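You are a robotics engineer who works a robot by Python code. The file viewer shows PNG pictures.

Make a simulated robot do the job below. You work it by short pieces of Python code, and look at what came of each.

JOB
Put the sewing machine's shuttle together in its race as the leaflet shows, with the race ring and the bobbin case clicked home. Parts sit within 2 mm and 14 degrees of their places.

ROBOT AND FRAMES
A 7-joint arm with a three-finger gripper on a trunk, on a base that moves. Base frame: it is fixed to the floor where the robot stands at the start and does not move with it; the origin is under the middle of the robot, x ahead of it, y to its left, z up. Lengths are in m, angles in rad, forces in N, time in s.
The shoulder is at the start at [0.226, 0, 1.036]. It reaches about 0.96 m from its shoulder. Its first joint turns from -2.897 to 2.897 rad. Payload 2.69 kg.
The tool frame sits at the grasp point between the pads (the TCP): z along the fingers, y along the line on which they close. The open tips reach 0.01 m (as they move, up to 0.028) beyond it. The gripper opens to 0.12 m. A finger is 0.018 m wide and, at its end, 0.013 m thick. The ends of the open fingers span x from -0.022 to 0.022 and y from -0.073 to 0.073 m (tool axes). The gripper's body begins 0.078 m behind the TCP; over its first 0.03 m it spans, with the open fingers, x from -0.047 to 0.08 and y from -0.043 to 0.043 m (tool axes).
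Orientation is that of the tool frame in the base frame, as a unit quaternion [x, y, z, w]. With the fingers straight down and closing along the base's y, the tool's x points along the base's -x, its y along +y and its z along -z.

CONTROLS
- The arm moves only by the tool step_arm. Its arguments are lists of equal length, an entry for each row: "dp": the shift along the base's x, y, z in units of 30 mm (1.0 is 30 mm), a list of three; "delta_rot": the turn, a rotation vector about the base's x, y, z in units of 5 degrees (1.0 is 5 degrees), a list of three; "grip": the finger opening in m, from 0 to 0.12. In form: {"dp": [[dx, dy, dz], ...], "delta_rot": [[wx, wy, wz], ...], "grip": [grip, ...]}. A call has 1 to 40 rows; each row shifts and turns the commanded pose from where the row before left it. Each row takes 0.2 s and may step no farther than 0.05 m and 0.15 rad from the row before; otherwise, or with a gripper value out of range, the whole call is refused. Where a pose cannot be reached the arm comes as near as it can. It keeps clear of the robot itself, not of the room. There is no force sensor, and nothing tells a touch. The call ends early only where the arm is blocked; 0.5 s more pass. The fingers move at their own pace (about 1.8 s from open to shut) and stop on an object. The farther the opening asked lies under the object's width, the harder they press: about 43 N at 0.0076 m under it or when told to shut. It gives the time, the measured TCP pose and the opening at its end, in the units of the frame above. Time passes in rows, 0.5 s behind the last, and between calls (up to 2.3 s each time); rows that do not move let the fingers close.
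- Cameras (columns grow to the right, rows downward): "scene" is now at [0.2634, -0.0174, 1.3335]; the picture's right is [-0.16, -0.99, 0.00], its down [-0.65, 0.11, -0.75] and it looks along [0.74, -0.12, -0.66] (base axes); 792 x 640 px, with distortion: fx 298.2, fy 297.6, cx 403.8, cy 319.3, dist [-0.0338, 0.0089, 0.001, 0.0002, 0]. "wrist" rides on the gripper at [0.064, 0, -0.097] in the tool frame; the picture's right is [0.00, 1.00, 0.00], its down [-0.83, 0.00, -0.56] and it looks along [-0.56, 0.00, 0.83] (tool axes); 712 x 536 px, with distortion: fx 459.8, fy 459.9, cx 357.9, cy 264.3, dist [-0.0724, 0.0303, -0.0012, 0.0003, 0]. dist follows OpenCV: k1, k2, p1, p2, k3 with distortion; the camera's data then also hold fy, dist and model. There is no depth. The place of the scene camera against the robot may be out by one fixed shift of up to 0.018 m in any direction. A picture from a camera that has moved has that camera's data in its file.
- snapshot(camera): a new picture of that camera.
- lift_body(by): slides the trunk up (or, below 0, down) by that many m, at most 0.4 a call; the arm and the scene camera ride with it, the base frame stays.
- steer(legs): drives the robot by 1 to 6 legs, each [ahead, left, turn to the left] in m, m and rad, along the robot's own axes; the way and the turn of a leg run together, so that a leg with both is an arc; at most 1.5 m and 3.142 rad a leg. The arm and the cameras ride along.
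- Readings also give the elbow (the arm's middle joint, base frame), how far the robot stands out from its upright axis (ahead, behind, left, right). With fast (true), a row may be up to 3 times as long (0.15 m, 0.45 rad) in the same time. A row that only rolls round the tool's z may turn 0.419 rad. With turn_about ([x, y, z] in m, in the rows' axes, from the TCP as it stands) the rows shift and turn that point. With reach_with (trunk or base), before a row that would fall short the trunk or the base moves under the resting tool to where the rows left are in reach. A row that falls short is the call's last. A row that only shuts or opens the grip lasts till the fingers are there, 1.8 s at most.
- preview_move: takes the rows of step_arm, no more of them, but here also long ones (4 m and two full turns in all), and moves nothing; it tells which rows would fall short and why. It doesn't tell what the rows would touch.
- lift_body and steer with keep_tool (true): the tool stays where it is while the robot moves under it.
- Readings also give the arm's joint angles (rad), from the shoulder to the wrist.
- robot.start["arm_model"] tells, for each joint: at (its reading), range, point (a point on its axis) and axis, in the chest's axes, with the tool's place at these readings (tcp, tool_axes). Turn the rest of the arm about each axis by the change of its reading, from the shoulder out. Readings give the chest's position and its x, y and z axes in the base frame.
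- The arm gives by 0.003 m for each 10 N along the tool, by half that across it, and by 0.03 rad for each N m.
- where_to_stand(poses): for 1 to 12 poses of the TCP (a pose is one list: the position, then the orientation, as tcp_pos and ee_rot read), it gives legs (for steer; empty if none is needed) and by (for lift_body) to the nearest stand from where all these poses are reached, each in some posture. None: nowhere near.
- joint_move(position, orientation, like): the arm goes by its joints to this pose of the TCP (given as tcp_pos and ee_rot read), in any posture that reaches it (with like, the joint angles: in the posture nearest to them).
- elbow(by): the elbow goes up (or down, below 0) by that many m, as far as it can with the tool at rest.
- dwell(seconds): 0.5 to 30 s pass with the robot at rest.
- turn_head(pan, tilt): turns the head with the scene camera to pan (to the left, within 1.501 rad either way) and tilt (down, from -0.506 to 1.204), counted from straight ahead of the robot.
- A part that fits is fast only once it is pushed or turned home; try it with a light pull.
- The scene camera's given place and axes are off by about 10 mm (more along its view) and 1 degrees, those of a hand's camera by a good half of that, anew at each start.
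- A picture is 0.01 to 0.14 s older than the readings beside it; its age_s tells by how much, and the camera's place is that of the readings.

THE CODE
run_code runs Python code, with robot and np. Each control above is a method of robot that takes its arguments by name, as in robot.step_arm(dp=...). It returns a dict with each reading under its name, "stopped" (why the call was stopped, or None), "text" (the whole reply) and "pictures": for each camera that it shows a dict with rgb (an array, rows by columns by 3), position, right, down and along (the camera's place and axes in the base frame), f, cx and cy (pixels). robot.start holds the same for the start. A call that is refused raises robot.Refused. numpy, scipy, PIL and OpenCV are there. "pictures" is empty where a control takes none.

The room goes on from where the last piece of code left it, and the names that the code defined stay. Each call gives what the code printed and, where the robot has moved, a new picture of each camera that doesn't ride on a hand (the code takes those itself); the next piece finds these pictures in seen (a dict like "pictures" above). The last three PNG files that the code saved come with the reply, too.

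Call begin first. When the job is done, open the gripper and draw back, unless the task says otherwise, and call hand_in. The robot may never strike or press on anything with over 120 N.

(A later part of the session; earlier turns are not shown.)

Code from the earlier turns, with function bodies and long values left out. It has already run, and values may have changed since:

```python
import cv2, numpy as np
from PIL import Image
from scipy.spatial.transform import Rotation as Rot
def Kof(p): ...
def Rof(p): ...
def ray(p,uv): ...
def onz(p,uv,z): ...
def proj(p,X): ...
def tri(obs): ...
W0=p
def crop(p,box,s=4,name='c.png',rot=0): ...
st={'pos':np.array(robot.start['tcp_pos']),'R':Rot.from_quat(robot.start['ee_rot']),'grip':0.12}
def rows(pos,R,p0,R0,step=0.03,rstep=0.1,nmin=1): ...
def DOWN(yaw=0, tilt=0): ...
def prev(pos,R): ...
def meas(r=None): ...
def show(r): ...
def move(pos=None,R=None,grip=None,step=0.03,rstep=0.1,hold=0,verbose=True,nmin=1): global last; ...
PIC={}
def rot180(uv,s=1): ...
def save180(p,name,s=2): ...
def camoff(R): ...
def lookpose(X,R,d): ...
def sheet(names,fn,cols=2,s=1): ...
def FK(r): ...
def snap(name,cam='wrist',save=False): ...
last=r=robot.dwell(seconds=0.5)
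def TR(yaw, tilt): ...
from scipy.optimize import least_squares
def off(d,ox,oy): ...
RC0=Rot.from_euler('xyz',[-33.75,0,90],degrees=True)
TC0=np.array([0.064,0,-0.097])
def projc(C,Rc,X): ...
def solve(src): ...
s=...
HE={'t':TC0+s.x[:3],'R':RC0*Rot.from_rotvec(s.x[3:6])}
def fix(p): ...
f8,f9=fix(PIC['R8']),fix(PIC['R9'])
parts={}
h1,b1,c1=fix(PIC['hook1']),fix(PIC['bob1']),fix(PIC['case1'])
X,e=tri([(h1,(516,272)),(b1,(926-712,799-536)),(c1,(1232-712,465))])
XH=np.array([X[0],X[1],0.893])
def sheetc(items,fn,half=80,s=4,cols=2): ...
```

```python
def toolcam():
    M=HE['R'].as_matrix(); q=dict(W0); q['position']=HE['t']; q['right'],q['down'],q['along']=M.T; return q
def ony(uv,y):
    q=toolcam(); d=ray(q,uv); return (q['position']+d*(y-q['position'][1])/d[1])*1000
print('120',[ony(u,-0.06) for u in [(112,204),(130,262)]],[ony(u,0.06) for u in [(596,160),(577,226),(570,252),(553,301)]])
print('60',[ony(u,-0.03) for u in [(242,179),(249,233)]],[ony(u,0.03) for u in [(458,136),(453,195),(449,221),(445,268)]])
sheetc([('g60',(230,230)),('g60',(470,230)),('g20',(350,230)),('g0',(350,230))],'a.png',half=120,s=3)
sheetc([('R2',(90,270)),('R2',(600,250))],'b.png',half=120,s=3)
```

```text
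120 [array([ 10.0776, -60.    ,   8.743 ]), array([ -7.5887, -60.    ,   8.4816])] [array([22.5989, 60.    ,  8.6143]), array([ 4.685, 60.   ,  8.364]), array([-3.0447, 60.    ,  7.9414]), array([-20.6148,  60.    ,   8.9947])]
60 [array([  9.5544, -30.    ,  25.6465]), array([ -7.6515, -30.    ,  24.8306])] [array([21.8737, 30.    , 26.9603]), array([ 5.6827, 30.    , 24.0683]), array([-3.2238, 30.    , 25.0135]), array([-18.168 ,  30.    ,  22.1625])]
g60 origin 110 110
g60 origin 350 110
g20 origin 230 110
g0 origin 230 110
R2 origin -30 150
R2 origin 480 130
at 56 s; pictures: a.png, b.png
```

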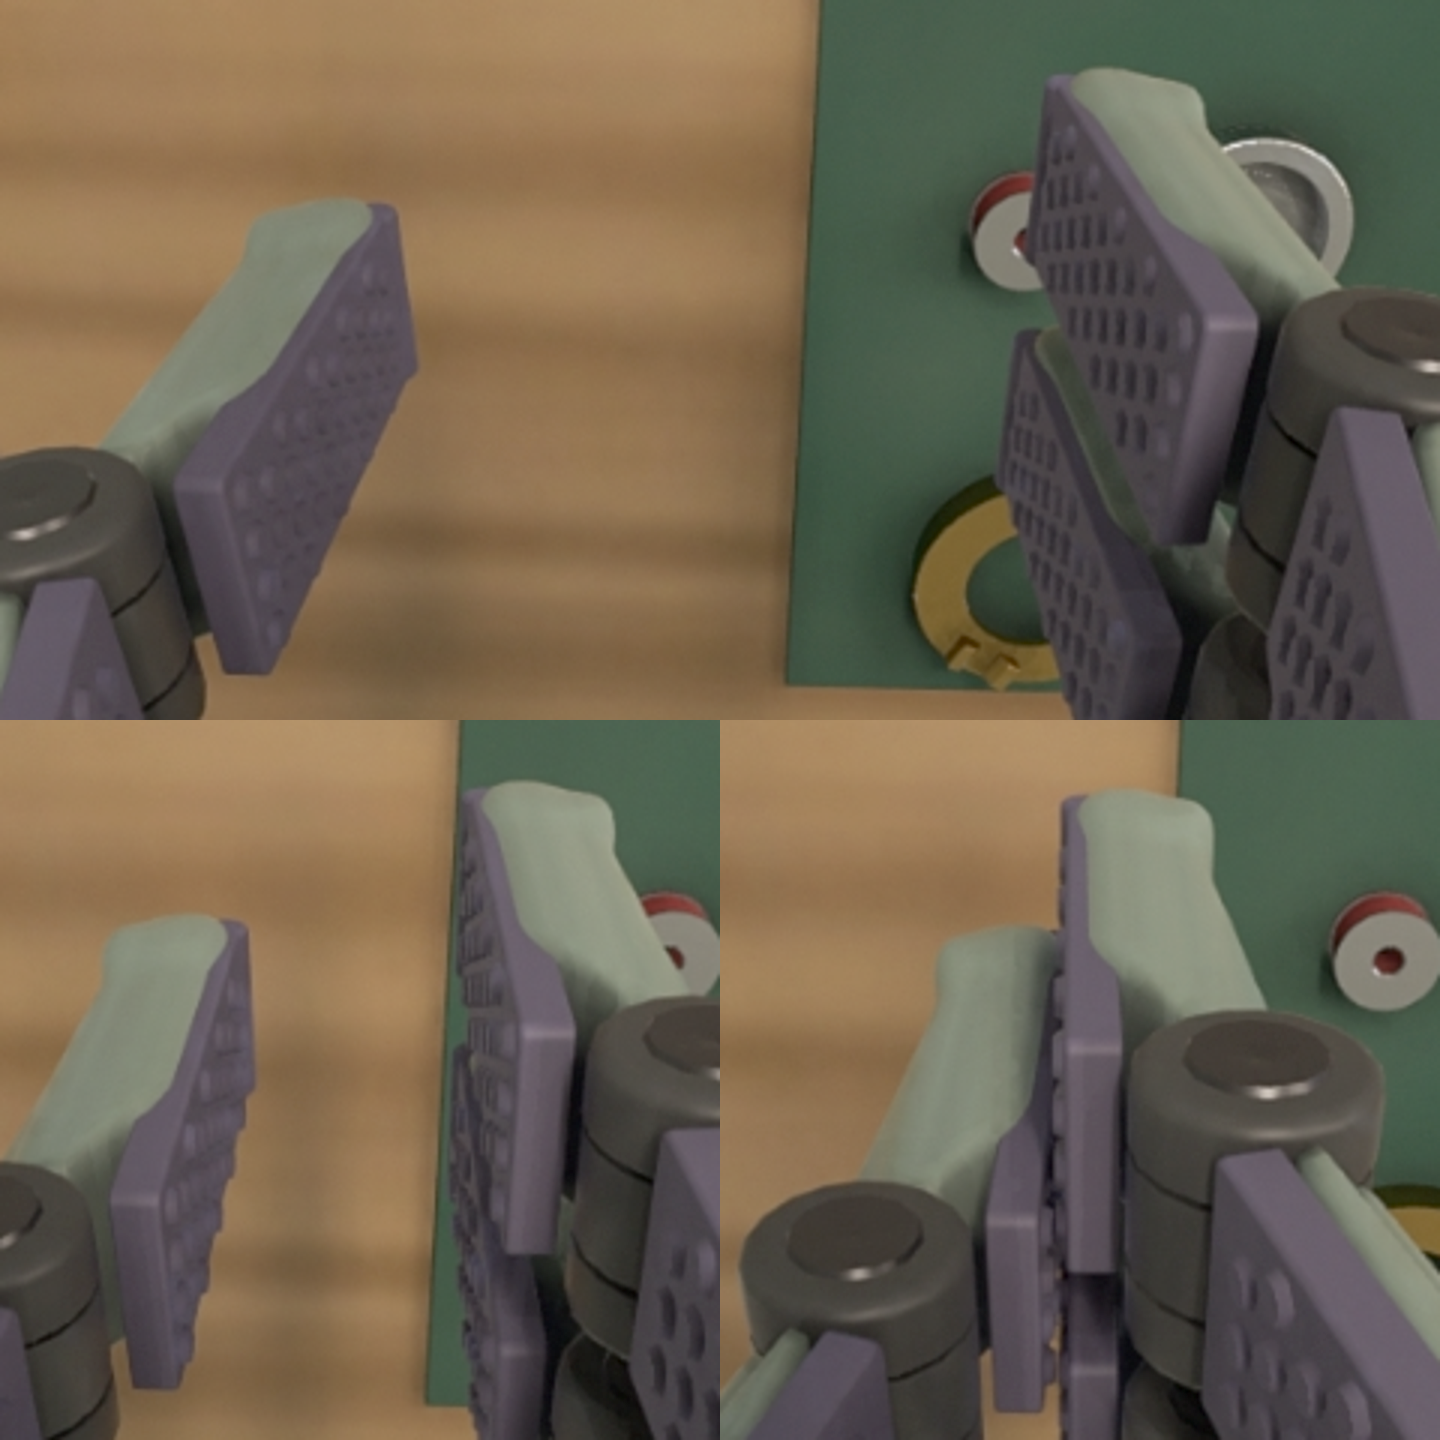

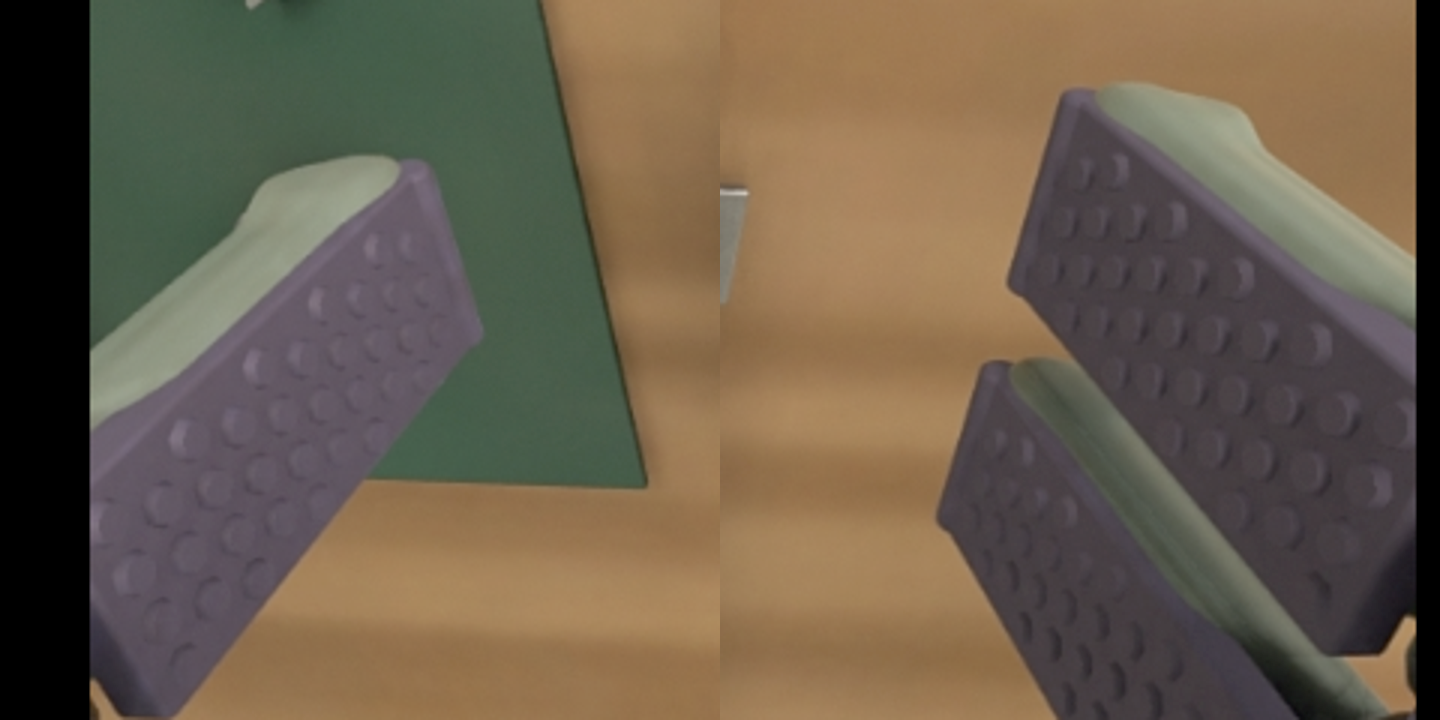

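```python
from scipy import ndimage as ndi
def basepose(p):
    R=Rot.from_matrix(Rof(p))*RC0.inv(); return p['position']-R.apply(TC0),R
# finger mask for open gripper
FM=np.zeros((536,712),np.uint8)
cv2.fillPoly(FM,[np.array([(0,258),(50,220),(58,203),(115,197),(137,265),(28,395),(15,410),(58,536),(0,536)]),
 np.array([(593,153),(655,158),(712,200),(712,536),(605,536),(642,445),(630,442),(547,303),(566,247),(580,243),(571,228)])],1)
def circ(c,r,z,a0=0,a1=360,n=60):
    a=np.radians(np.linspace(a0,a1,n,endpoint=(a1-a0)<360)); return np.stack([c[0]+r*np.cos(a),c[1]+r*np.sin(a),np.full(n,z)],1)
def line(a,b,n=30,m=0.05):
    t=np.linspace(m,1-m,n)[:,None]; return np.array(a)*(1-t)+np.array(b)*t
def findedges(img,uv,rng=3,mode='rgb',pol=0,mask=None,thr=3):
    # img float HxWx3 ; uv Nx2 ; returns found pts, normals, ok
    t=np.gradient(uv,axis=0); t/=np.linalg.norm(t,axis=1)[:,None]+1e-9; nr=np.stack([t[:,1],-t[:,0]],1)
    ss=np.arange(-rng-1,rng+1.01,0.25); prof=0
    for o in (-1.5,-0.5,0.5,1.5):
        q=uv[:,None,:]+nr[:,None,:]*ss[None,:,None]+t[:,None,:]*o
        prof=prof+np.stack([ndi.map_coordinates(img[...,c],[q[...,1],q[...,0]],order=1,mode='nearest') for c in range(3)],-1)/4
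    g=ndi.gaussian_filter1d(prof,2.4,axis=1,order=1,mode='nearest')*4
    if mode=='rgb': G=np.linalg.norm(g,axis=2)/1.7
    else:
        w={'gray':[1/3,1/3,1/3],'rg':[1,-1,0],'rb':[1,0,-1],'r':[1,0,0]}[mode]; G=g@np.array(w); G=G*pol if pol else np.abs(G)
    G[:,:4]=0;G[:,-4:]=0
    i=np.argmax(G,1); ar=np.arange(len(uv)); ok=(i>4)&(i<len(ss)-5)&(G[ar,i]>thr)
    i=np.clip(i,1,len(ss)-2); a,b,c=G[ar,i-1],G[ar,i],G[ar,i+1]; d=0.5*(a-c)/(a-2*b+c-1e-9)
    pts=uv+nr*(ss[i]+d*0.25)[:,None]
    ok&=(uv[:,0]>6)&(uv[:,0]<705)&(uv[:,1]>6)&(uv[:,1]<529)
    if mask is not None:
        ok&=mask[np.clip(uv[:,1].astype(int),0,535),np.clip(uv[:,0].astype(int),0,711)]==0
    return pts,nr,ok
def overlay(p,curves,box,s=4,fn=None,gam=0.75,pts=None):
    x0,y0,x1,y1=[int(v) for v in box]
    im=np.array(Image.fromarray(p['rgb']).crop((x0,y0,x1,y1)).resize(((x1-x0)*s,(y1-y0)*s),Image.BICUBIC))
    im=np.ascontiguousarray((255*(im/255.)**gam).astype(np.uint8))
    cols=[(255,0,0),(0,255,255),(255,255,0),(255,0,255),(0,255,0),(80,120,255)]
    for j,uv in enumerate(curves):
        for u in (np.array(uv).reshape(-1,2)-[x0,y0]+.5)*s-.5:
            if np.all(np.abs(u)<5000): cv2.circle(im,(int(round(u[0])),int(round(u[1]))),1,cols[j%6],-1)
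    if fn: Image.fromarray(im).save(fn)
    return im
def grid(ims,fn,cols=2):
    while len(ims)%cols: ims.append(np.zeros_like(ims[0]))
    Image.fromarray(np.vstack([np.hstack(ims[i:i+cols]) for i in range(0,len(ims),cols)])).save(fn)
# rough estimates
f6=fix(PIC['R6'])
for nm,pts in dict(rimL=(282,224),rimR=(402,224),rimF=(342,163),rimN=(342,283)).items(): print(nm,onz(f6,pts,0.942))
r1=fix(PIC['ring1'])
for pts in [(255,268),(421,268),(338,185),(338,351),(288,268),(388,268)]: print(onz(r1,pts,0.889))
for pts in [(1014-712,265),(1089-712,265),(1051-712,228),(1051-712,303)]: print(onz(c1,pts,0.898))
for pts in [(1027-712,263),(1089-712,263),(1058-712,232),(1058-712,294)]: print(onz(b1,pts,0.893))
h={n:fix(PIC[n]) for n in ['hook2','hook3','hook4','hook5']}
org=dict(hook2=(272,195),hook3=(276-140,194),hook4=(277,196-140),hook5=(284-140,191-140))
def hp(n,u): return (h[n],((u[0]+.5)/4-.5+org[n][0],(u[1]+.5)/4-.5+org[n][1]))
for nm,d in dict(post=dict(hook2=(287,261),hook3=(835,316),hook4=(282,877),hook5=(833,880)),
  endout=dict(hook2=(456,440),hook3=(987,372),hook4=(485,732),hook5=(736,671)),
  endin=dict(hook2=(421,404),hook3=(959,348),hook4=(441,753),hook5=(751,702)),
  beak=dict(hook2=(131,86),hook3=(671,136),hook4=(110,906),hook5=(917,955)),
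  floorjn=dict(hook2=(388,360),hook3=(926,274),hook4=(397,720)),
  floorjb=dict(hook2=(204,156),hook3=(750,137),hook4=(180,826),hook5=(884,853))).items():
    print(nm,tri([hp(n,u) for n,u in d.items()]))
```

```text
rimL [0.7684 0.0958 0.942 ]
rimR [0.7689 0.0493 0.942 ]
rimF [0.7923 0.0727 0.942 ]
rimN [0.7458 0.0723 0.942 ]
[ 0.8026 -0.1523  0.889 ]
[ 0.8034 -0.2108  0.889 ]
[ 0.8321 -0.1813  0.889 ]
[ 0.7736 -0.182   0.889 ]
[ 0.8028 -0.164   0.889 ]
[ 0.8032 -0.1992  0.889 ]
[ 0.7809 -0.0735  0.898 ]
[ 0.7812 -0.0983  0.898 ]
[ 0.7933 -0.0856  0.898 ]
[ 0.7685 -0.0859  0.898 ]
[ 0.7125 -0.1831  0.893 ]
[ 0.7127 -0.2042  0.893 ]
[ 0.7232 -0.1935  0.893 ]
[ 0.702  -0.1938  0.893 ]
post (array([ 0.7136, -0.1489,  0.8974]), [array([-0.7,  3.3]), array([ 2.2, -1.2]), array([-1.7, -0.6]), array([1.4, 1.6])])
endout (array([ 0.6982, -0.1633,  0.8906]), [array([-1.1,  3.3]), array([ 2.4, -0.5]), array([-2.7, -0.2]), array([1. , 0.6])])
endin (array([ 0.7014, -0.1605,  0.8905]), [array([-0.4,  2.9]), array([ 2.4, -0.3]), array([-2.2, -1. ]), array([2.4, 1.3])])
beak (array([ 0.7286, -0.135 ,  0.8908]), [array([-0.9,  2.7]), array([ 2.1, -0.9]), array([-1.7, -0.2]), array([0.9, 1. ])])
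floorjn (array([ 0.7047, -0.1573,  0.8838]), [array([-1.6,  2.8]), array([ 2.3, -0.5]), array([-2.4,  0.4])])
floorjb (array([ 0.7228, -0.1408,  0.8842]), [array([-0.9,  3.1]), array([ 1.5, -1. ]), array([-1.5, -0.6]), array([0.5, 1.4])])
at 56 s; pictures: none, as the robot has not moved
```

```python
M=dict(rx=0.769,ry=0.0725,rz=0.942,rro=0.0233,rzi=0.941,rri=0.0212,
 m0x=0.8455,m0y=-0.0388,m1x=0.8424,m1y=-0.24,m2x=0.6639,m2y=-0.2362,m3x=0.6669,m3y=-0.0363,mz=0.882,
 gx=0.803,gy=-0.1816,gz=0.889,gro=0.0292,gri=0.0176,
 cx=0.781,cy=-0.0858,cz=0.898,cr=0.0124,
 bx=0.7126,by=-0.1937,bz=0.893,br=0.0106,bri=0.003,
 hx=0.7136,hy=-0.1489,hz=0.8906,hro=0.0205,hri=0.016,hfz=0.884,hfr=0.012)
def mc(M,i): return np.array([M['m%dx'%(i%4)],M['m%dy'%(i%4)],M['mz']])
CURV={
 'rimo':(lambda M:circ((M['rx'],M['ry']),M['rro'],M['rz']),'gray',0),
 'rimi':(lambda M:circ((M['rx'],M['ry']),M['rri'],M['rzi'],10,170,30),'gray',0),
 'ringo':(lambda M:circ((M['gx'],M['gy']),M['gro'],M['gz'],0,300,50),'r',0),
 'ringi':(lambda M:circ((M['gx'],M['gy']),M['gri'],M['gz'],0,300,40),'r',0),
 'case':(lambda M:circ((M['cx'],M['cy']),M['cr'],M['cz'],-30,290,40),'gray',0),
 'bob':(lambda M:circ((M['bx'],M['by']),M['br'],M['bz'],n=40),'gray',0),
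 'hooko':(lambda M:circ((M['hx'],M['hy']),M['hro'],M['hz'],65,218,30),'r',0),
 'hookf':(lambda M:circ((M['hx'],M['hy']),M['hfr'],M['hfz'],-125,30,20),'r',0),
}
for i in range(4): CURV['mat%d'%i]=(lambda M,i=i:line(mc(M,i),mc(M,i+1),40,0.02),'rg',0)
mats=['mat%d'%i for i in range(4)]
VIS={}
for n in ['R1','R2','R3','R4','R5','R6','R7','R8','R9']: VIS[n]=['rimo','rimi']+mats
for n in ['R1','R8','R9']: VIS[n]+=['case']
for n in ['R8','R9']: VIS[n]+=['bob','ringo','ringi']
for n in ['hook1','case1','ring1','bob1','hook2','hook3','hook4','hook5']: VIS[n]=mats+['ringo','ringi','case','bob','hooko','hookf']
VIS['W0']=mats+['ringo','ringi','case','bob']
POSE={n:basepose(PIC[n]) for n in VIS}
IMG={n:PIC[n]['rgb'].astype(float) for n in VIS}
def campose(P,R,HE): return P+R.apply(HE['t']),(R*HE['R']).as_matrix()
def bundle(rng,fs=0.5,sp=0.0008,sr=0.002,free=None):
    global M,HE
    names=list(VIS); mk=list(M) if free is None else free
    E=[]
    for n in names:
        C,Rc=campose(*POSE[n],HE)
        for c in VIS[n]:
            f,mode,pol=CURV[c]; X=f(M); uv=projc(C,Rc,X)
            infront=((X-C)@Rc)[:,2]>0.03
            Xc=(X-C)@Rc; infront&=np.hypot(Xc[:,0],Xc[:,1])<1.3*Xc[:,2]
            if c=='rimo': pol=POLS['rimo']
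            if c=='rimi': pol=-POLS['rimo']
            pts,nr,ok=findedges(IMG[n],uv,rng,mode,pol,FM); ok&=infront
            if ok.sum()>3: E.append((n,c,pts[ok],nr[ok],ok))
    pri={n:basepose(PIC[n]) for n in names}
    def unpack(v):
        he={'t':TC0+v[:3]/1000,'R':RC0*Rot.from_rotvec(v[3:6]/1000)}
        m=dict(M); m.update({k:v[6+i]/1000 for i,k in enumerate(mk)})
        o=6+len(mk); ps={n:(pri[n][0]+v[o+6*i:o+6*i+3]/1000,Rot.from_rotvec(v[o+6*i+3:o+6*i+6]/1000)*pri[n][1]) for i,n in enumerate(names)}
        return he,m,ps,v[o:].reshape(-1,6)
    def res(v,det=False):
        he,m,ps,d=unpack(v); cp={n:campose(*ps[n],he) for n in names}; XX={c:CURV[c][0](m) for c in CURV}; out=[]
        for n,c,pts,nr,ok in E:
            e=((projc(*cp[n],XX[c][ok])-pts)*nr).sum(1)
            out.append(e)
        if det: return out
        e=np.concatenate(out); e=np.sign(e)*np.sqrt(np.log1p((e/fs)**2))*0.7
        return np.concatenate([e,(d[:,:3]/1000/sp).ravel(),(d[:,3:]/1000/sr).ravel(),(v[6:6+len(mk)]-v0[6:6+len(mk)])/10])
    v0=np.concatenate([(HE['t']-TC0)*1000,(RC0.inv()*HE['R']).as_rotvec()*1000,[M[k]*1000 for k in mk]]+[np.concatenate([(POSE[n][0]-pri[n][0])*1000,(POSE[n][1]*pri[n][1].inv()).as_rotvec()*1000]) for n in names])
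    s=least_squares(res,v0,max_nfev=12)
    HE,M,ps,d=unpack(s.x); POSE.update(ps)
    e=res(s.x,True)
    print('median',np.median(np.abs(np.concatenate(e))),'HE',s.x[:3],np.degrees(s.x[3:6]/1000))
    return E,e,d
# polarity of rim
C,Rc=campose(*POSE['R6'],HE); uv=projc(C,Rc,CURV['rimo'][0](M)); t=np.gradient(uv,axis=0); nr=np.stack([t[:,1],-t[:,0]],1)
outward=np.sign(((uv-uv.mean(0))*nr).sum(1).mean()); POLS={'rimo':-outward}; print(outward)
import time; t0=time.time()
E,e,d=bundle(5,fs=2); print(time.time()-t0)
E,e,d=bundle(3,fs=0.7)
E,e,d=bundle(2,fs=0.4)
print({k:round(v*1000,2) for k,v in M.items()})
for n,dd in zip(VIS,d): print(n,dd, (POSE[n][0]-PIC[n]['cmd'][0])*1000, np.degrees((POSE[n][1]*PIC[n]['cmd'][1].inv()).as_rotvec()).round(2))
```

```text
-1.0
median 0.1645939397857833 HE [-2.7978  4.2427  0.3592] [ 0.107  -0.332  -0.2773]
20.522798538208008
median 0.11227205908072221 HE [-2.9135  4.4121  0.2582] [ 0.1205 -0.3787 -0.2127]
median 0.10341999461781513 HE [-2.9008  4.4743  0.208 ] [ 0.1084 -0.3991 -0.1827]
{'rx': np.float64(768.77), 'ry': np.float64(72.38), 'rz': np.float64(945.21), 'rro': np.float64(22.93), 'rzi': np.float64(945.12), 'rri': np.float64(21.65), 'm0x': np.float64(846.32), 'm0y': np.float64(-39.35), 'm1x': np.float64(841.51), 'm1y': np.float64(-239.52), 'm2x': np.float64(661.31), 'm2y': np.float64(-235.39), 'm3x': np.float64(666.11), 'm3y': np.float64(-34.99), 'mz': np.float64(881.19), 'gx': np.float64(801.45), 'gy': np.float64(-180.81), 'gz': np.float64(891.59), 'gro': np.float64(29.03), 'gri': np.float64(17.39), 'cx': np.float64(780.55), 'cy': np.float64(-87.14), 'cz': np.float64(896.19), 'cr': np.float64(12.53), 'bx': np.float64(712.57), 'by': np.float64(-193.59), 'bz': np.float64(893.73), 'br': np.float64(10.53), 'bri': np.float64(3.0),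 'hx': np.float64(713.0), 'hy': np.float64(-149.52), 'hz': np.float64(891.15), 'hro': np.float64(21.0), 'hri': np.float64(16.0), 'hfz': np.float64(884.23), 'hfr': np.float64(11.96)}
R1 [ 0.1526 -0.5882  0.6558  0.589  -0.4449 -1.9142] [ 1.4416  0.3923 -1.1782] [-0.06  0.27  0.47]
R2 [-0.5988  0.5511  0.3364  0.1187  0.5469  0.4451] [ 1.8488  0.004  -1.3135] [-0.    0.08  0.44]
R3 [-0.4338  0.5508 -0.3468  2.3689  0.9923 -0.4292] [-0.3344 -0.67   -1.5707] [0.01 0.09 0.15]
R4 [ 0.7327  0.0234 -0.5466  0.9167 -0.9848 -1.0051] [-0.1943 -0.3561 -2.1668] [-0.13  0.02  0.22]
R5 [-0.0779  0.0811 -0.4039  1.0893 -2.089   0.0612] [ 0.1637 -1.9717 -2.0141] [ 0.03 -0.05  0.44]
R6 [ 0.5899  0.1852  0.2253 -1.6466  2.0309 -0.7724] [-0.4018 -0.6348 -2.1357] [-0.2  -0.2   0.13]
R7 [ 0.1385 -0.372   0.0415  1.3844 -0.2125  1.7602] [ 0.0358 -1.3332 -1.5296] [ 0.02 -0.15  0.01]
R8 [-0.4109  0.2209  1.2517  1.6041  0.994   0.8208] [ 0.7369 -0.6377 -2.3259] [ 0.43 -0.06  0.12]
R9 [-0.0531 -0.4066  0.103   2.3264  1.2823  1.1134] [ 1.4437 -2.1937 -0.8073] [0.23 0.13 0.12]
hook1 [ 0.3978 -0.2197  0.494   2.4687  1.342  -0.2136] [ 1.0752 -1.6817 -0.1662] [0.12 0.11 0.3 ]
case1 [ 0.1804 -1.2673  0.0135  1.7809  0.0636 -0.1375] [ 1.0348 -1.4373 -2.745 ] [0.17 0.13 0.28]
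ring1 [-0.6786  1.0259  0.0918 -0.7575  0.3407 -0.7491] [ 1.6151 -0.6259 -1.7673] [0.01 0.12 0.31]
bob1 [ 0.64    0.3772  0.0654 -0.7046  2.212   1.1274] [ 0.5421  0.0512 -2.5947] [-0.06  0.17  0.3 ]
hook2 [-0.8592  0.2021 -1.242  -0.6346  3.2226 -0.542 ] [ 0.6606 -1.9431 -2.4023] [-0.01  0.21  0.27]
hook3 [-0.0248 -0.9355 -0.3254  0.1537 -0.6671 -1.0292] [-0.2049 -2.077  -1.8326] [ 0.03 -0.16 -0.07]
hook4 [ 0.2461  0.7098 -1.8144 -0.8449  1.5265 -0.7307] [-0.1259 -2.5082 -1.3569] [ 0.05 -0.2  -0.01]
hook5 [-0.6576 -0.685   0.3121 -1.1019  2.527   1.487 ] [ 0.9493 -2.1523 -0.6264] [0.14 0.32 0.24]
W0 [0.7332 0.5437 1.0954 1.9026 1.1532 1.4495] [ 0.1823 -1.0194 -0.4378] [0.07 0.21 0.35]
at 56 s; pictures: none, as the robot has not moved
```

```python
M={k:float(v) for k,v in M.items()}
XR=np.array([M['rx'],M['ry'],M['rz']])
move(grip=0.12,hold=2)
R=DOWN(-20,27); X=np.array([M['gx'],M['gy'],0.89]); P=lookpose(X,R,0.21); print(P); move(P,R,hold=3); snap('ring2')
R=DOWN(20,27); X=np.array([M['cx'],M['cy'],0.89]); P=lookpose(X,R,0.21); print(P); move(P,R,hold=3); snap('case2')
move(st['pos']+[0,0,0.08])
R=DOWN(0,32); P=lookpose(XR,R,0.17); move(P+[0,0,0.04],R); move(P,R,hold=3); snap('R10')
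R=DOWN(60,10); P=lookpose(XR,R,0.16); move(P+[0,0,0.03],R); move(P,R,hold=3); snap('R11')
sheetc([('ring2',[M['gx'],M['gy'],0.89]),('case2',[M['cx'],M['cy'],0.89])],'a.png',half=80,s=4)
sheetc([('R10',XR),('R11',XR)],'b.png',half=115,s=3)
```

```text
t 58.5 tcp [ 0.6612 -0.2518  1.048 ] err [ 1.2 -1.8 -2. ] rerr [ 0.    0.23 -0.23] g 0.1196 stop None q [-0.318, 1.901, 1.248, 1.564, 1.223, 1.878, 1.791]
[ 0.7242 -0.1527  0.9351]
t 60.4 tcp [ 0.7242 -0.1552  0.9344] err [-0.0109 -2.5084 -0.7094] rerr [ 0.08 -0.04 -0.59] g 0.1196 stop None q [-0.75, 1.67, 1.332, 2.066, 1.759, 1.466, 2.166]
[ 0.7033 -0.1153  0.9351]
t 62.5 tcp [ 0.7055 -0.1176  0.936 ] err [ 2.1909 -2.3417  0.8906] rerr [-0.23 -0.04 -0.28] g 0.1196 stop None q [-0.689, 1.772, 1.374, 2.087, 1.765, 1.721, 1.422]
t 63.5 tcp [ 0.7077 -0.1189  1.0163] err [ 4.3909 -3.6417  1.1906] rerr [-0.23 -0.04 -0.28] g 0.1196 stop None q [-0.689, 1.908, 1.269, 1.986, 1.611, 1.747, 1.492]
t 65.4 tcp [0.7222 0.0717 1.0078] err [ 2.7682 -0.6842  1.2169] rerr [ 0.09  0.2  -0.33] g 0.1196 stop None q [-1.246, 1.674, 1.148, 2.117, 1.693, 1.525, 2.262]
t 66.4 tcp [0.7222 0.0724 0.9643] err [ 2.7682  0.0158 -2.2831] rerr [ 0.28  0.2  -0.16] g 0.1196 stop None q [-1.26, 1.639, 1.211, 2.157, 1.752, 1.491, 2.241]
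t 69.3 tcp [0.7546 0.0445 1.0074] err [ 1.2388 -1.1888  1.1074] rerr [ 0.07 -0.02 -0.02] g 0.1196 stop None q [-0.878, 1.894, 1.333, 1.614, 1.405, 1.827, 1.325]
t 70.4 tcp [0.7537 0.0459 0.9774] err [0.3388 0.2112 1.1074] rerr [-0.17 -0.29 -0.05] g 0.1196 stop None q [-0.892, 1.855, 1.365, 1.66, 1.435, 1.787, 1.307]
ring2 origin 279 181
case2 origin 276 181
R10 origin 235 146
R11 origin 234 146
at 70 s; pictures: scene, a.png, b.png
```

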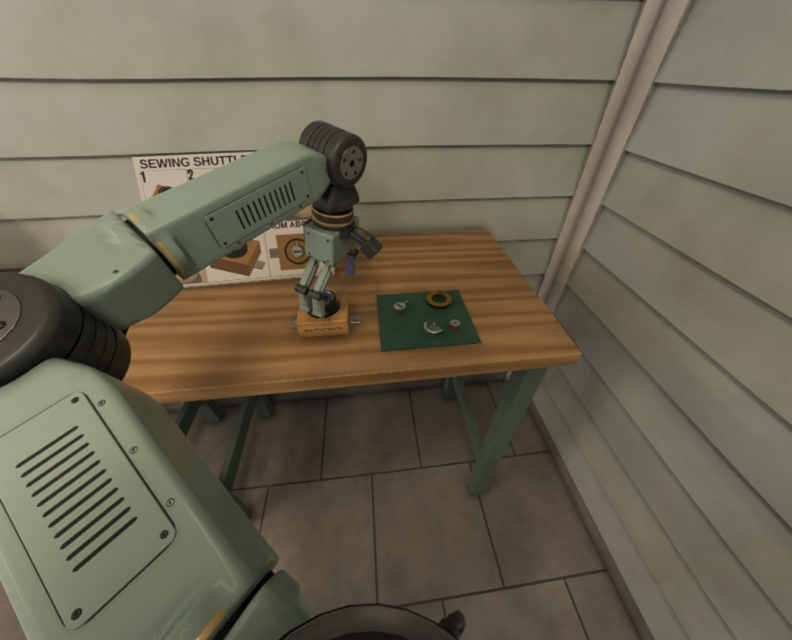

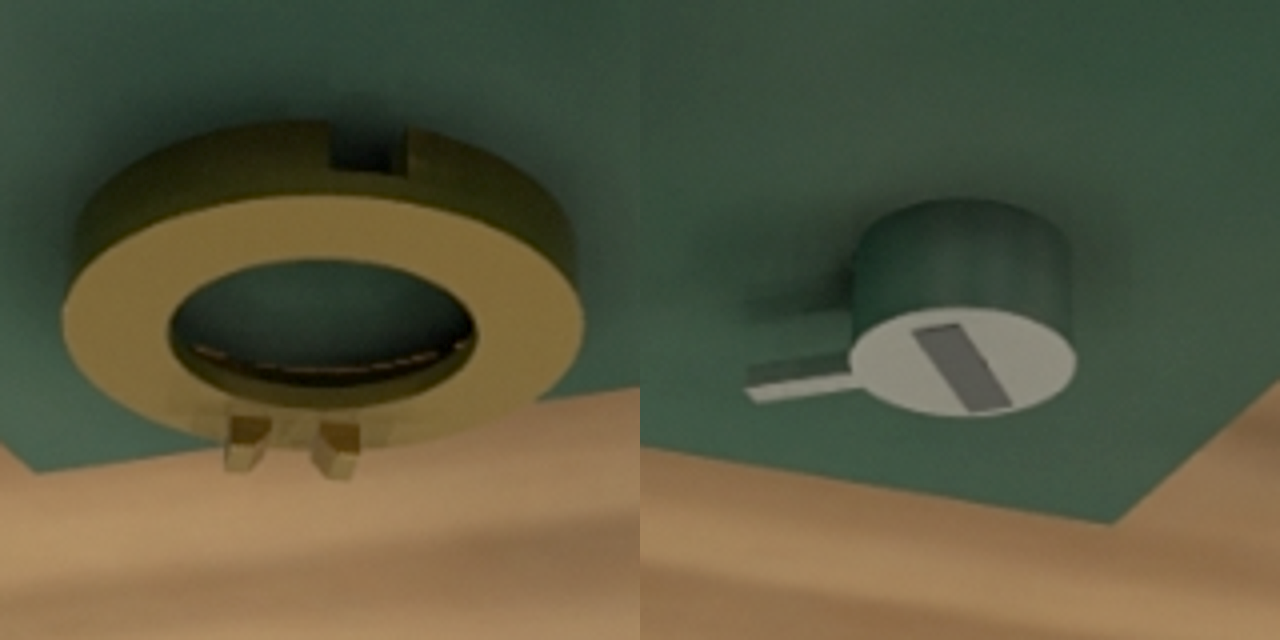

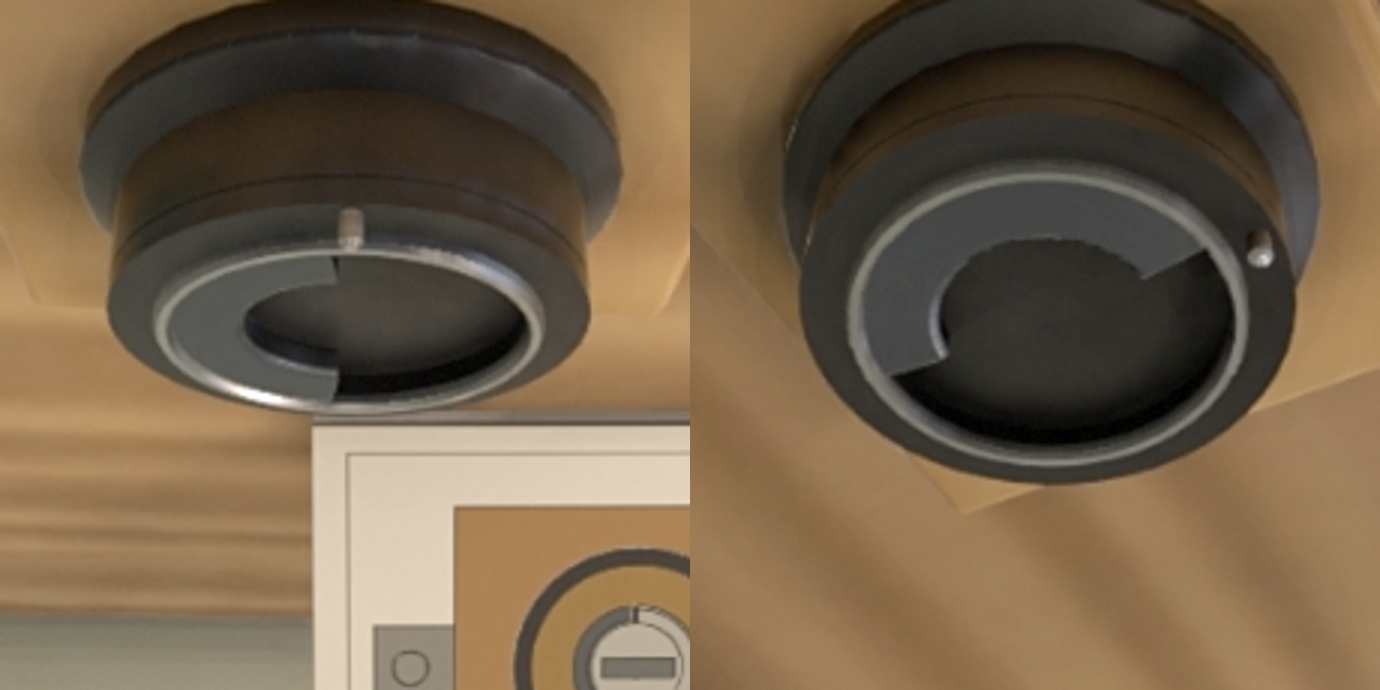

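```python
print(last['text'])
for n in ['hook5','g0','ring2','case2','R10','R11']:
    rd=PIC[n]['read']; print(n,rd['trunk travel left (down, up)'],rd['robot x, y, heading'],rd['chest position'])
def locate(n,curves,rngs=(6,3,2),mask=FM,sp=0.0008,sr=0.0015,verbose=True,init=None):
    p=PIC[n]; img=p['rgb'].astype(float); P0,R0=basepose(p); v=np.zeros(6) if init is None else init
    def pose(v): return P0+v[:3]/1000,Rot.from_rotvec(v[3:]/1000)*R0
    for rng in rngs:
        C,Rc=campose(*pose(v),HE); E=[]
        for c in curves:
            f,mode,pol=CURV[c]; X=f(M); Xc=(X-C)@Rc
            if c=='rimo': pol=POLS['rimo']
            if c=='rimi': pol=-POLS['rimo']
            pts,nr,ok=findedges(img,projc(C,Rc,X),rng,mode,pol,mask); ok&=(Xc[:,2]>0.03)&(np.hypot(Xc[:,0],Xc[:,1])<1.3*Xc[:,2])
            if ok.sum()>3: E.append((X[ok],pts[ok],nr[ok]))
        X,pts,nr=[np.concatenate(a) for a in zip(*E)]; fs=rng/5
        def res(v,raw=False):
            e=((projc(*campose(*pose(v),HE),X)-pts)*nr).sum(1)
            if raw: return e
            return np.concatenate([np.sign(e)*np.sqrt(np.log1p((e/fs)**2))*0.7,v[:3]/1000/sp,v[3:]/1000/sr])
        v=least_squares(res,v).x
    POSE[n]=pose(v)
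    if verbose: print(n,'n',len(X),'med',np.median(np.abs(res(v,True))).round(2),'d',v.round(2),'vs cmd',((POSE[n][0]-p['cmd'][0])*1000).round(2),np.degrees((POSE[n][1]*p['cmd'][1].inv()).as_rotvec()).round(2))
    return POSE[n]
def fix(p):
    n=[k for k in PIC if PIC[k] is p]; P,R=POSE[n[0]] if n and n[0] in POSE else basepose(p)
    q=dict(p); C,Rc=campose(P,R,HE); q['position']=C; q['right'],q['down'],q['along']=Rc.T; q['P']=P;q['Rt']=R
    return q
def F(n): return fix(PIC[n])
locate('ring2',mats+['ringo','ringi','case','bob','hooko']);locate('case2',mats+['ringo','ringi','case','bob','hooko'])
locate('R10',mats+['rimo','rimi']);locate('R11',mats+['rimo','rimi'])
c=(M['rx'],M['ry'])
ims=[]
for n in ['R10','R11','R5','R6']:
    f=F(n); u=proj(f,XR)[0]
    ims.append(overlay(f,[proj(f,circ(c,0.0229,0.9452)),proj(f,circ(c,0.029,0.941)),proj(f,circ(c,0.0215,0.9355)),proj(f,circ(c,0.0125,0.944,185,355,30))],(u[0]-90,u[1]-90,u[0]+90,u[1]+90),4)); print(n,int(u[0]-90),int(u[1]-90))
grid(ims,'a.png')
```

```text
clock: 70.4
tcp_pos: [0.7537, 0.0459, 0.9774]
ee_rot: [-0.498, 0.863, 0.041, 0.077]
grip_width: 0.1196
joint angles: [-0.892, 1.855, 1.365, 1.66, 1.435, 1.787, 1.307]
elbow: [0.4703, 0.2482, 1.1383]
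joints allow a turn about the tool's z of: [1.571, -4.363]
trunk travel left (down, up): [-0.613, 0.0]
robot x, y, heading: [-0.0038, -0.0001, 0.0]
stands out: [0.824, 0.306, 0.316, 0.306]
chest position: [0.1262, -0.0001, 1.0291]
chest axes: [[1.0, 0.0, 0.0], [0.0, 1.0, 0.0], [0.0, 0.0, 1.0]]
head pan, tilt: [-0.161, 0.723]
hook5 [-0.613, 0.0] [-0.0038, -0.0001, 0.0] [0.1244, 0.0009, 1.0352]
g0 [-0.613, 0.0] [-0.0038, -0.0001, 0.0] [0.126, 0.0006, 1.0346]
ring2 [-0.613, 0.0] [-0.0038, -0.0001, 0.0] [0.126, 0.0007, 1.0346]
case2 [-0.613, 0.0] [-0.0038, -0.0001, 0.0] [0.126, 0.0, 1.0338]
R10 [-0.613, 0.0] [-0.0038, -0.0001, 0.0] [0.1263, 0.0004, 1.0282]
R11 [-0.613, 0.0] [-0.0038, -0.0001, 0.0] [0.1262, -0.0001, 1.0291]
ring2 n 234 med 0.11 d [-0.56  0.41  0.03  0.49  0.88  0.37] vs cmd [-0.61 -3.27 -1.38] [-0.04  0.04 -0.19]
case2 n 250 med 0.14 d [ 0.3   0.22  0.71 -0.51 -0.97 -0.21] vs cmd [ 1.18 -1.97  0.13] [-0.19  0.01  0.02]
R10 n 124 med 0.14 d [ 0.34 -0.27  0.6  -0.17  1.88  0.  ] vs cmd [ 2.19 -0.91 -0.93] [0.08 0.21 0.09]
R11 n 87 med 0.14 d [ 1.33  0.5   1.24  0.8  -0.81 -0.1 ] vs cmd [ 1.06 -1.03  1.34] [-0.14 -0.22  0.08]
R10 260 169
R11 262 166
R5 249 131
R6 251 132
at 70 s; pictures: a.png
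```

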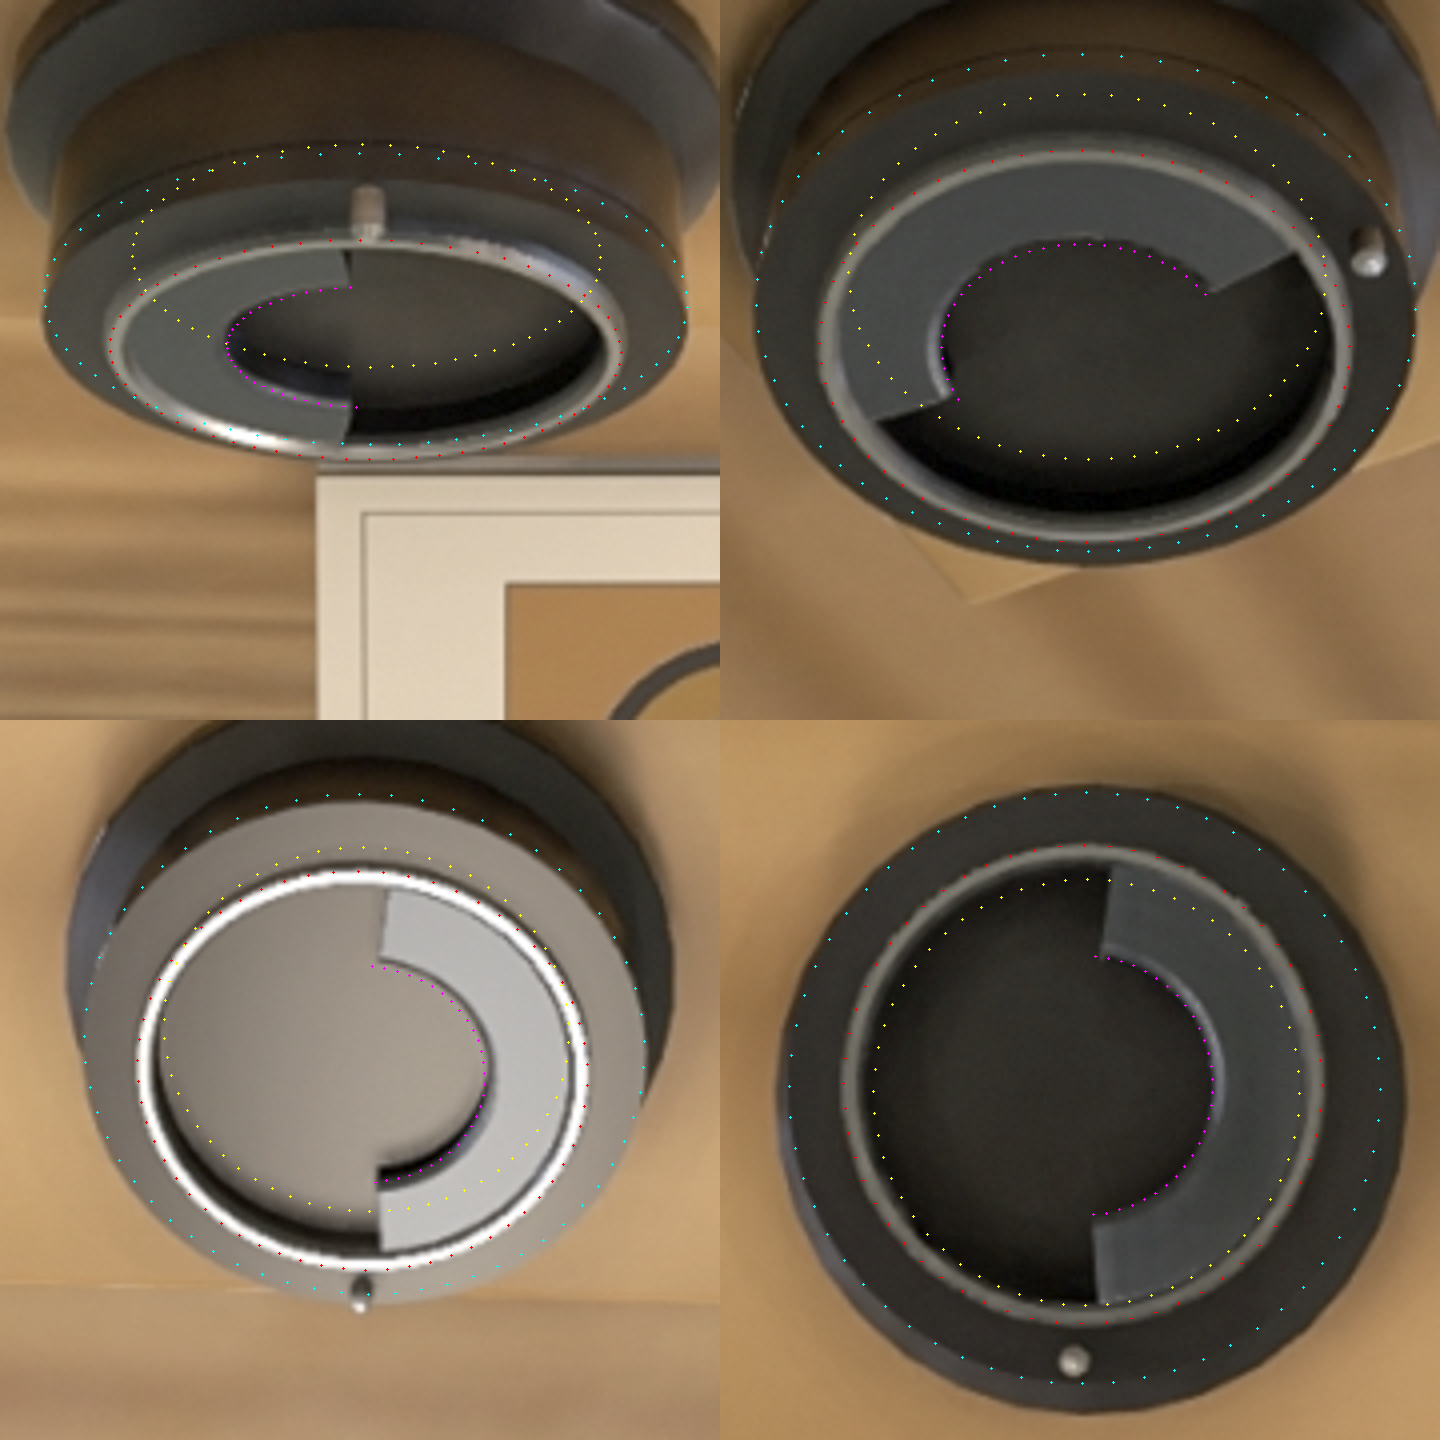

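```python
h={n:F(n) for n in ['hook2','hook3','hook4','hook5']}
HP={}
for nm,d in dict(post=dict(hook2=(287,261),hook3=(835,316),hook4=(282,877),hook5=(833,880)),
  endout=dict(hook2=(456,440),hook3=(987,372),hook4=(485,732),hook5=(736,671)),
  endin=dict(hook2=(421,404),hook3=(959,348),hook4=(441,753),hook5=(751,702)),
  beak=dict(hook2=(131,86),hook3=(671,136),hook4=(110,906),hook5=(917,955)),
  floortip=dict(hook2=(136,86),hook3=(677,79),hook4=(111,858)),
  floorjn=dict(hook2=(388,360),hook3=(926,274),hook4=(397,720)),
  floorjb=dict(hook2=(204,156),hook3=(750,137),hook4=(180,826),hook5=(884,853))).items():
    X,e=tri([hp(n,u) for n,u in d.items()]); HP[nm]=X; v=(X[:2]-[M['hx'],M['hy']])*1000
    print(nm,X*1000,'r %.2f ang %.1f'%(np.hypot(*v),np.degrees(np.arctan2(v[1],v[0]))),np.abs(e).max())
o={'R10':(260,169,0,0),'R11':(262,166,720,0),'R5':(249,131,0,720),'R6':(251,132,720,720)}
def rp(n,u): return (F(n),((u[0]-o[n][2]+.5)/4-.5+o[n][0],(u[1]-o[n][3]+.5)/4-.5+o[n][1]))
for nm,d in dict(pin=dict(R10=(368,232),R11=(1369,262),R5=(361,1303),R6=(1075,1361)),
   din=dict(R10=(348,286),R11=(1213,292),R5=(379,1191),R6=(1093,1227)),
   dif=dict(R11=(947,395),R5=(381,958),R6=(1100,953)),
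   dof=dict(R11=(877,420),R5=(389,889),R6=(1112,866)),
   don=dict(R10=(341,253),R11=(1297,251),R5=(382,1250),R6=(1099,1303))).items():
    X,e=tri([rp(n,u) for n,u in d.items()]); v=(X[:2]-[M['rx'],M['ry']])*1000
    print(nm,X*1000,'r %.2f ang %.1f'%(np.hypot(*v),np.degrees(np.arctan2(v[1],v[0]))),np.abs(e).max())
ims=[]
hc=(M['hx'],M['hy'])
for n in ['hook5','ring2','case2','hook3']:
    f=F(n); u=proj(f,[*hc,0.888])[0]
    ims.append(overlay(f,[proj(f,circ(hc,0.021,M['hz'],45,223,25)),proj(f,circ(hc,0.021,0.8815,45,223,25)),proj(f,circ(hc,0.00265,0.896,n=10)),proj(f,circ((M['bx'],M['by']),0.0105,0.8815,n=25))],(u[0]-90,u[1]-60,u[0]+90,u[1]+60),4))
grid(ims,'a.png')
```

```text
post [ 712.8676 -149.4868  897.9843] r 0.14 ang 165.3 0.5
endout [ 697.5263 -163.7388  891.188 ] r 21.01 ang -137.4 0.7
endin [ 700.7341 -160.9412  891.0807] r 16.76 ang -137.1 1.6
beak [ 727.8408 -135.5992  891.1918] r 20.35 ang 43.2 0.4
floortip [ 728.3624 -135.3068  884.1395] r 20.93 ang 42.8 0.3
floorjn [ 703.9292 -157.8139  883.9924] r 12.29 ang -137.6 0.6
floorjb [ 722.0487 -141.3884  884.5538] r 12.17 ang 42.0 0.4
pin [742.2827  72.9367 946.4744] r 26.50 ang 178.8 0.4
din [755.3143  71.091  944.4051] r 13.52 ang -174.5 0.6
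dif [781.8113  70.5836 943.7018] r 13.16 ang -7.9 0.7
dof [789.4364  69.6887 944.151 ] r 20.84 ang -7.4 1.2
don [747.82    70.6315 944.8065] r 21.03 ang -175.2 1.5
at 70 s; pictures: a.png
```

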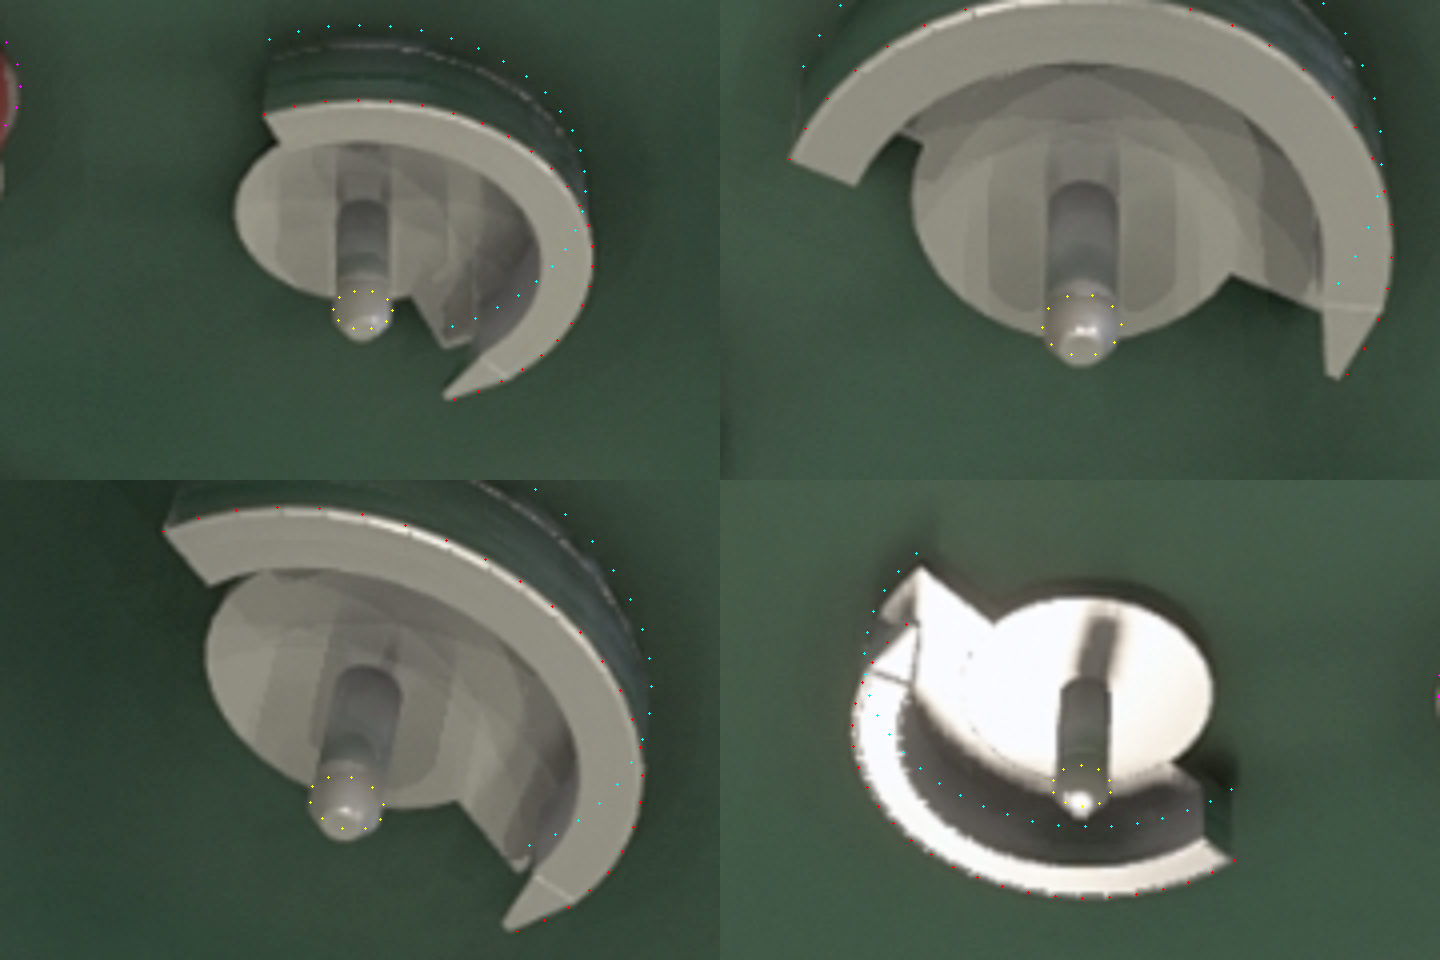

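```python
def tipz(g): return 0.028-0.064+np.sqrt(0.064**2-(g/2-0.0155)**2)
def padcurves(g):
    z=tipz(g); out=[]
    for y,xa,xb in [(-g/2,-0.009,0.009),(g/2,0.004,0.022),(g/2,-0.022,-0.004)]:
        out.append(np.vstack([line((xa,y,z),(xb,y,z),10,0),line((xb,y,z),(xb,y,z-0.03),16,0),line((xa,y,z),(xa,y,z-0.03),16,0)]))
    return out
tc=toolcam(); ims=[]
for n,g,box in [('R2',0.12,(20,170,180,330)),('R2',0.12,(530,150,690,310)),('g60',0.06,(150,130,310,290)),('g60',0.06,(400,120,560,280)),('g20',0.02,(270,120,430,280)),('g0',0.0,(270,120,430,280))]:
    ims.append(overlay(PIC[n],[proj(tc,c) for c in padcurves(g)],box,3))
grid(ims,'a.png',3)
```

```text
at 70 s; pictures: a.png
```

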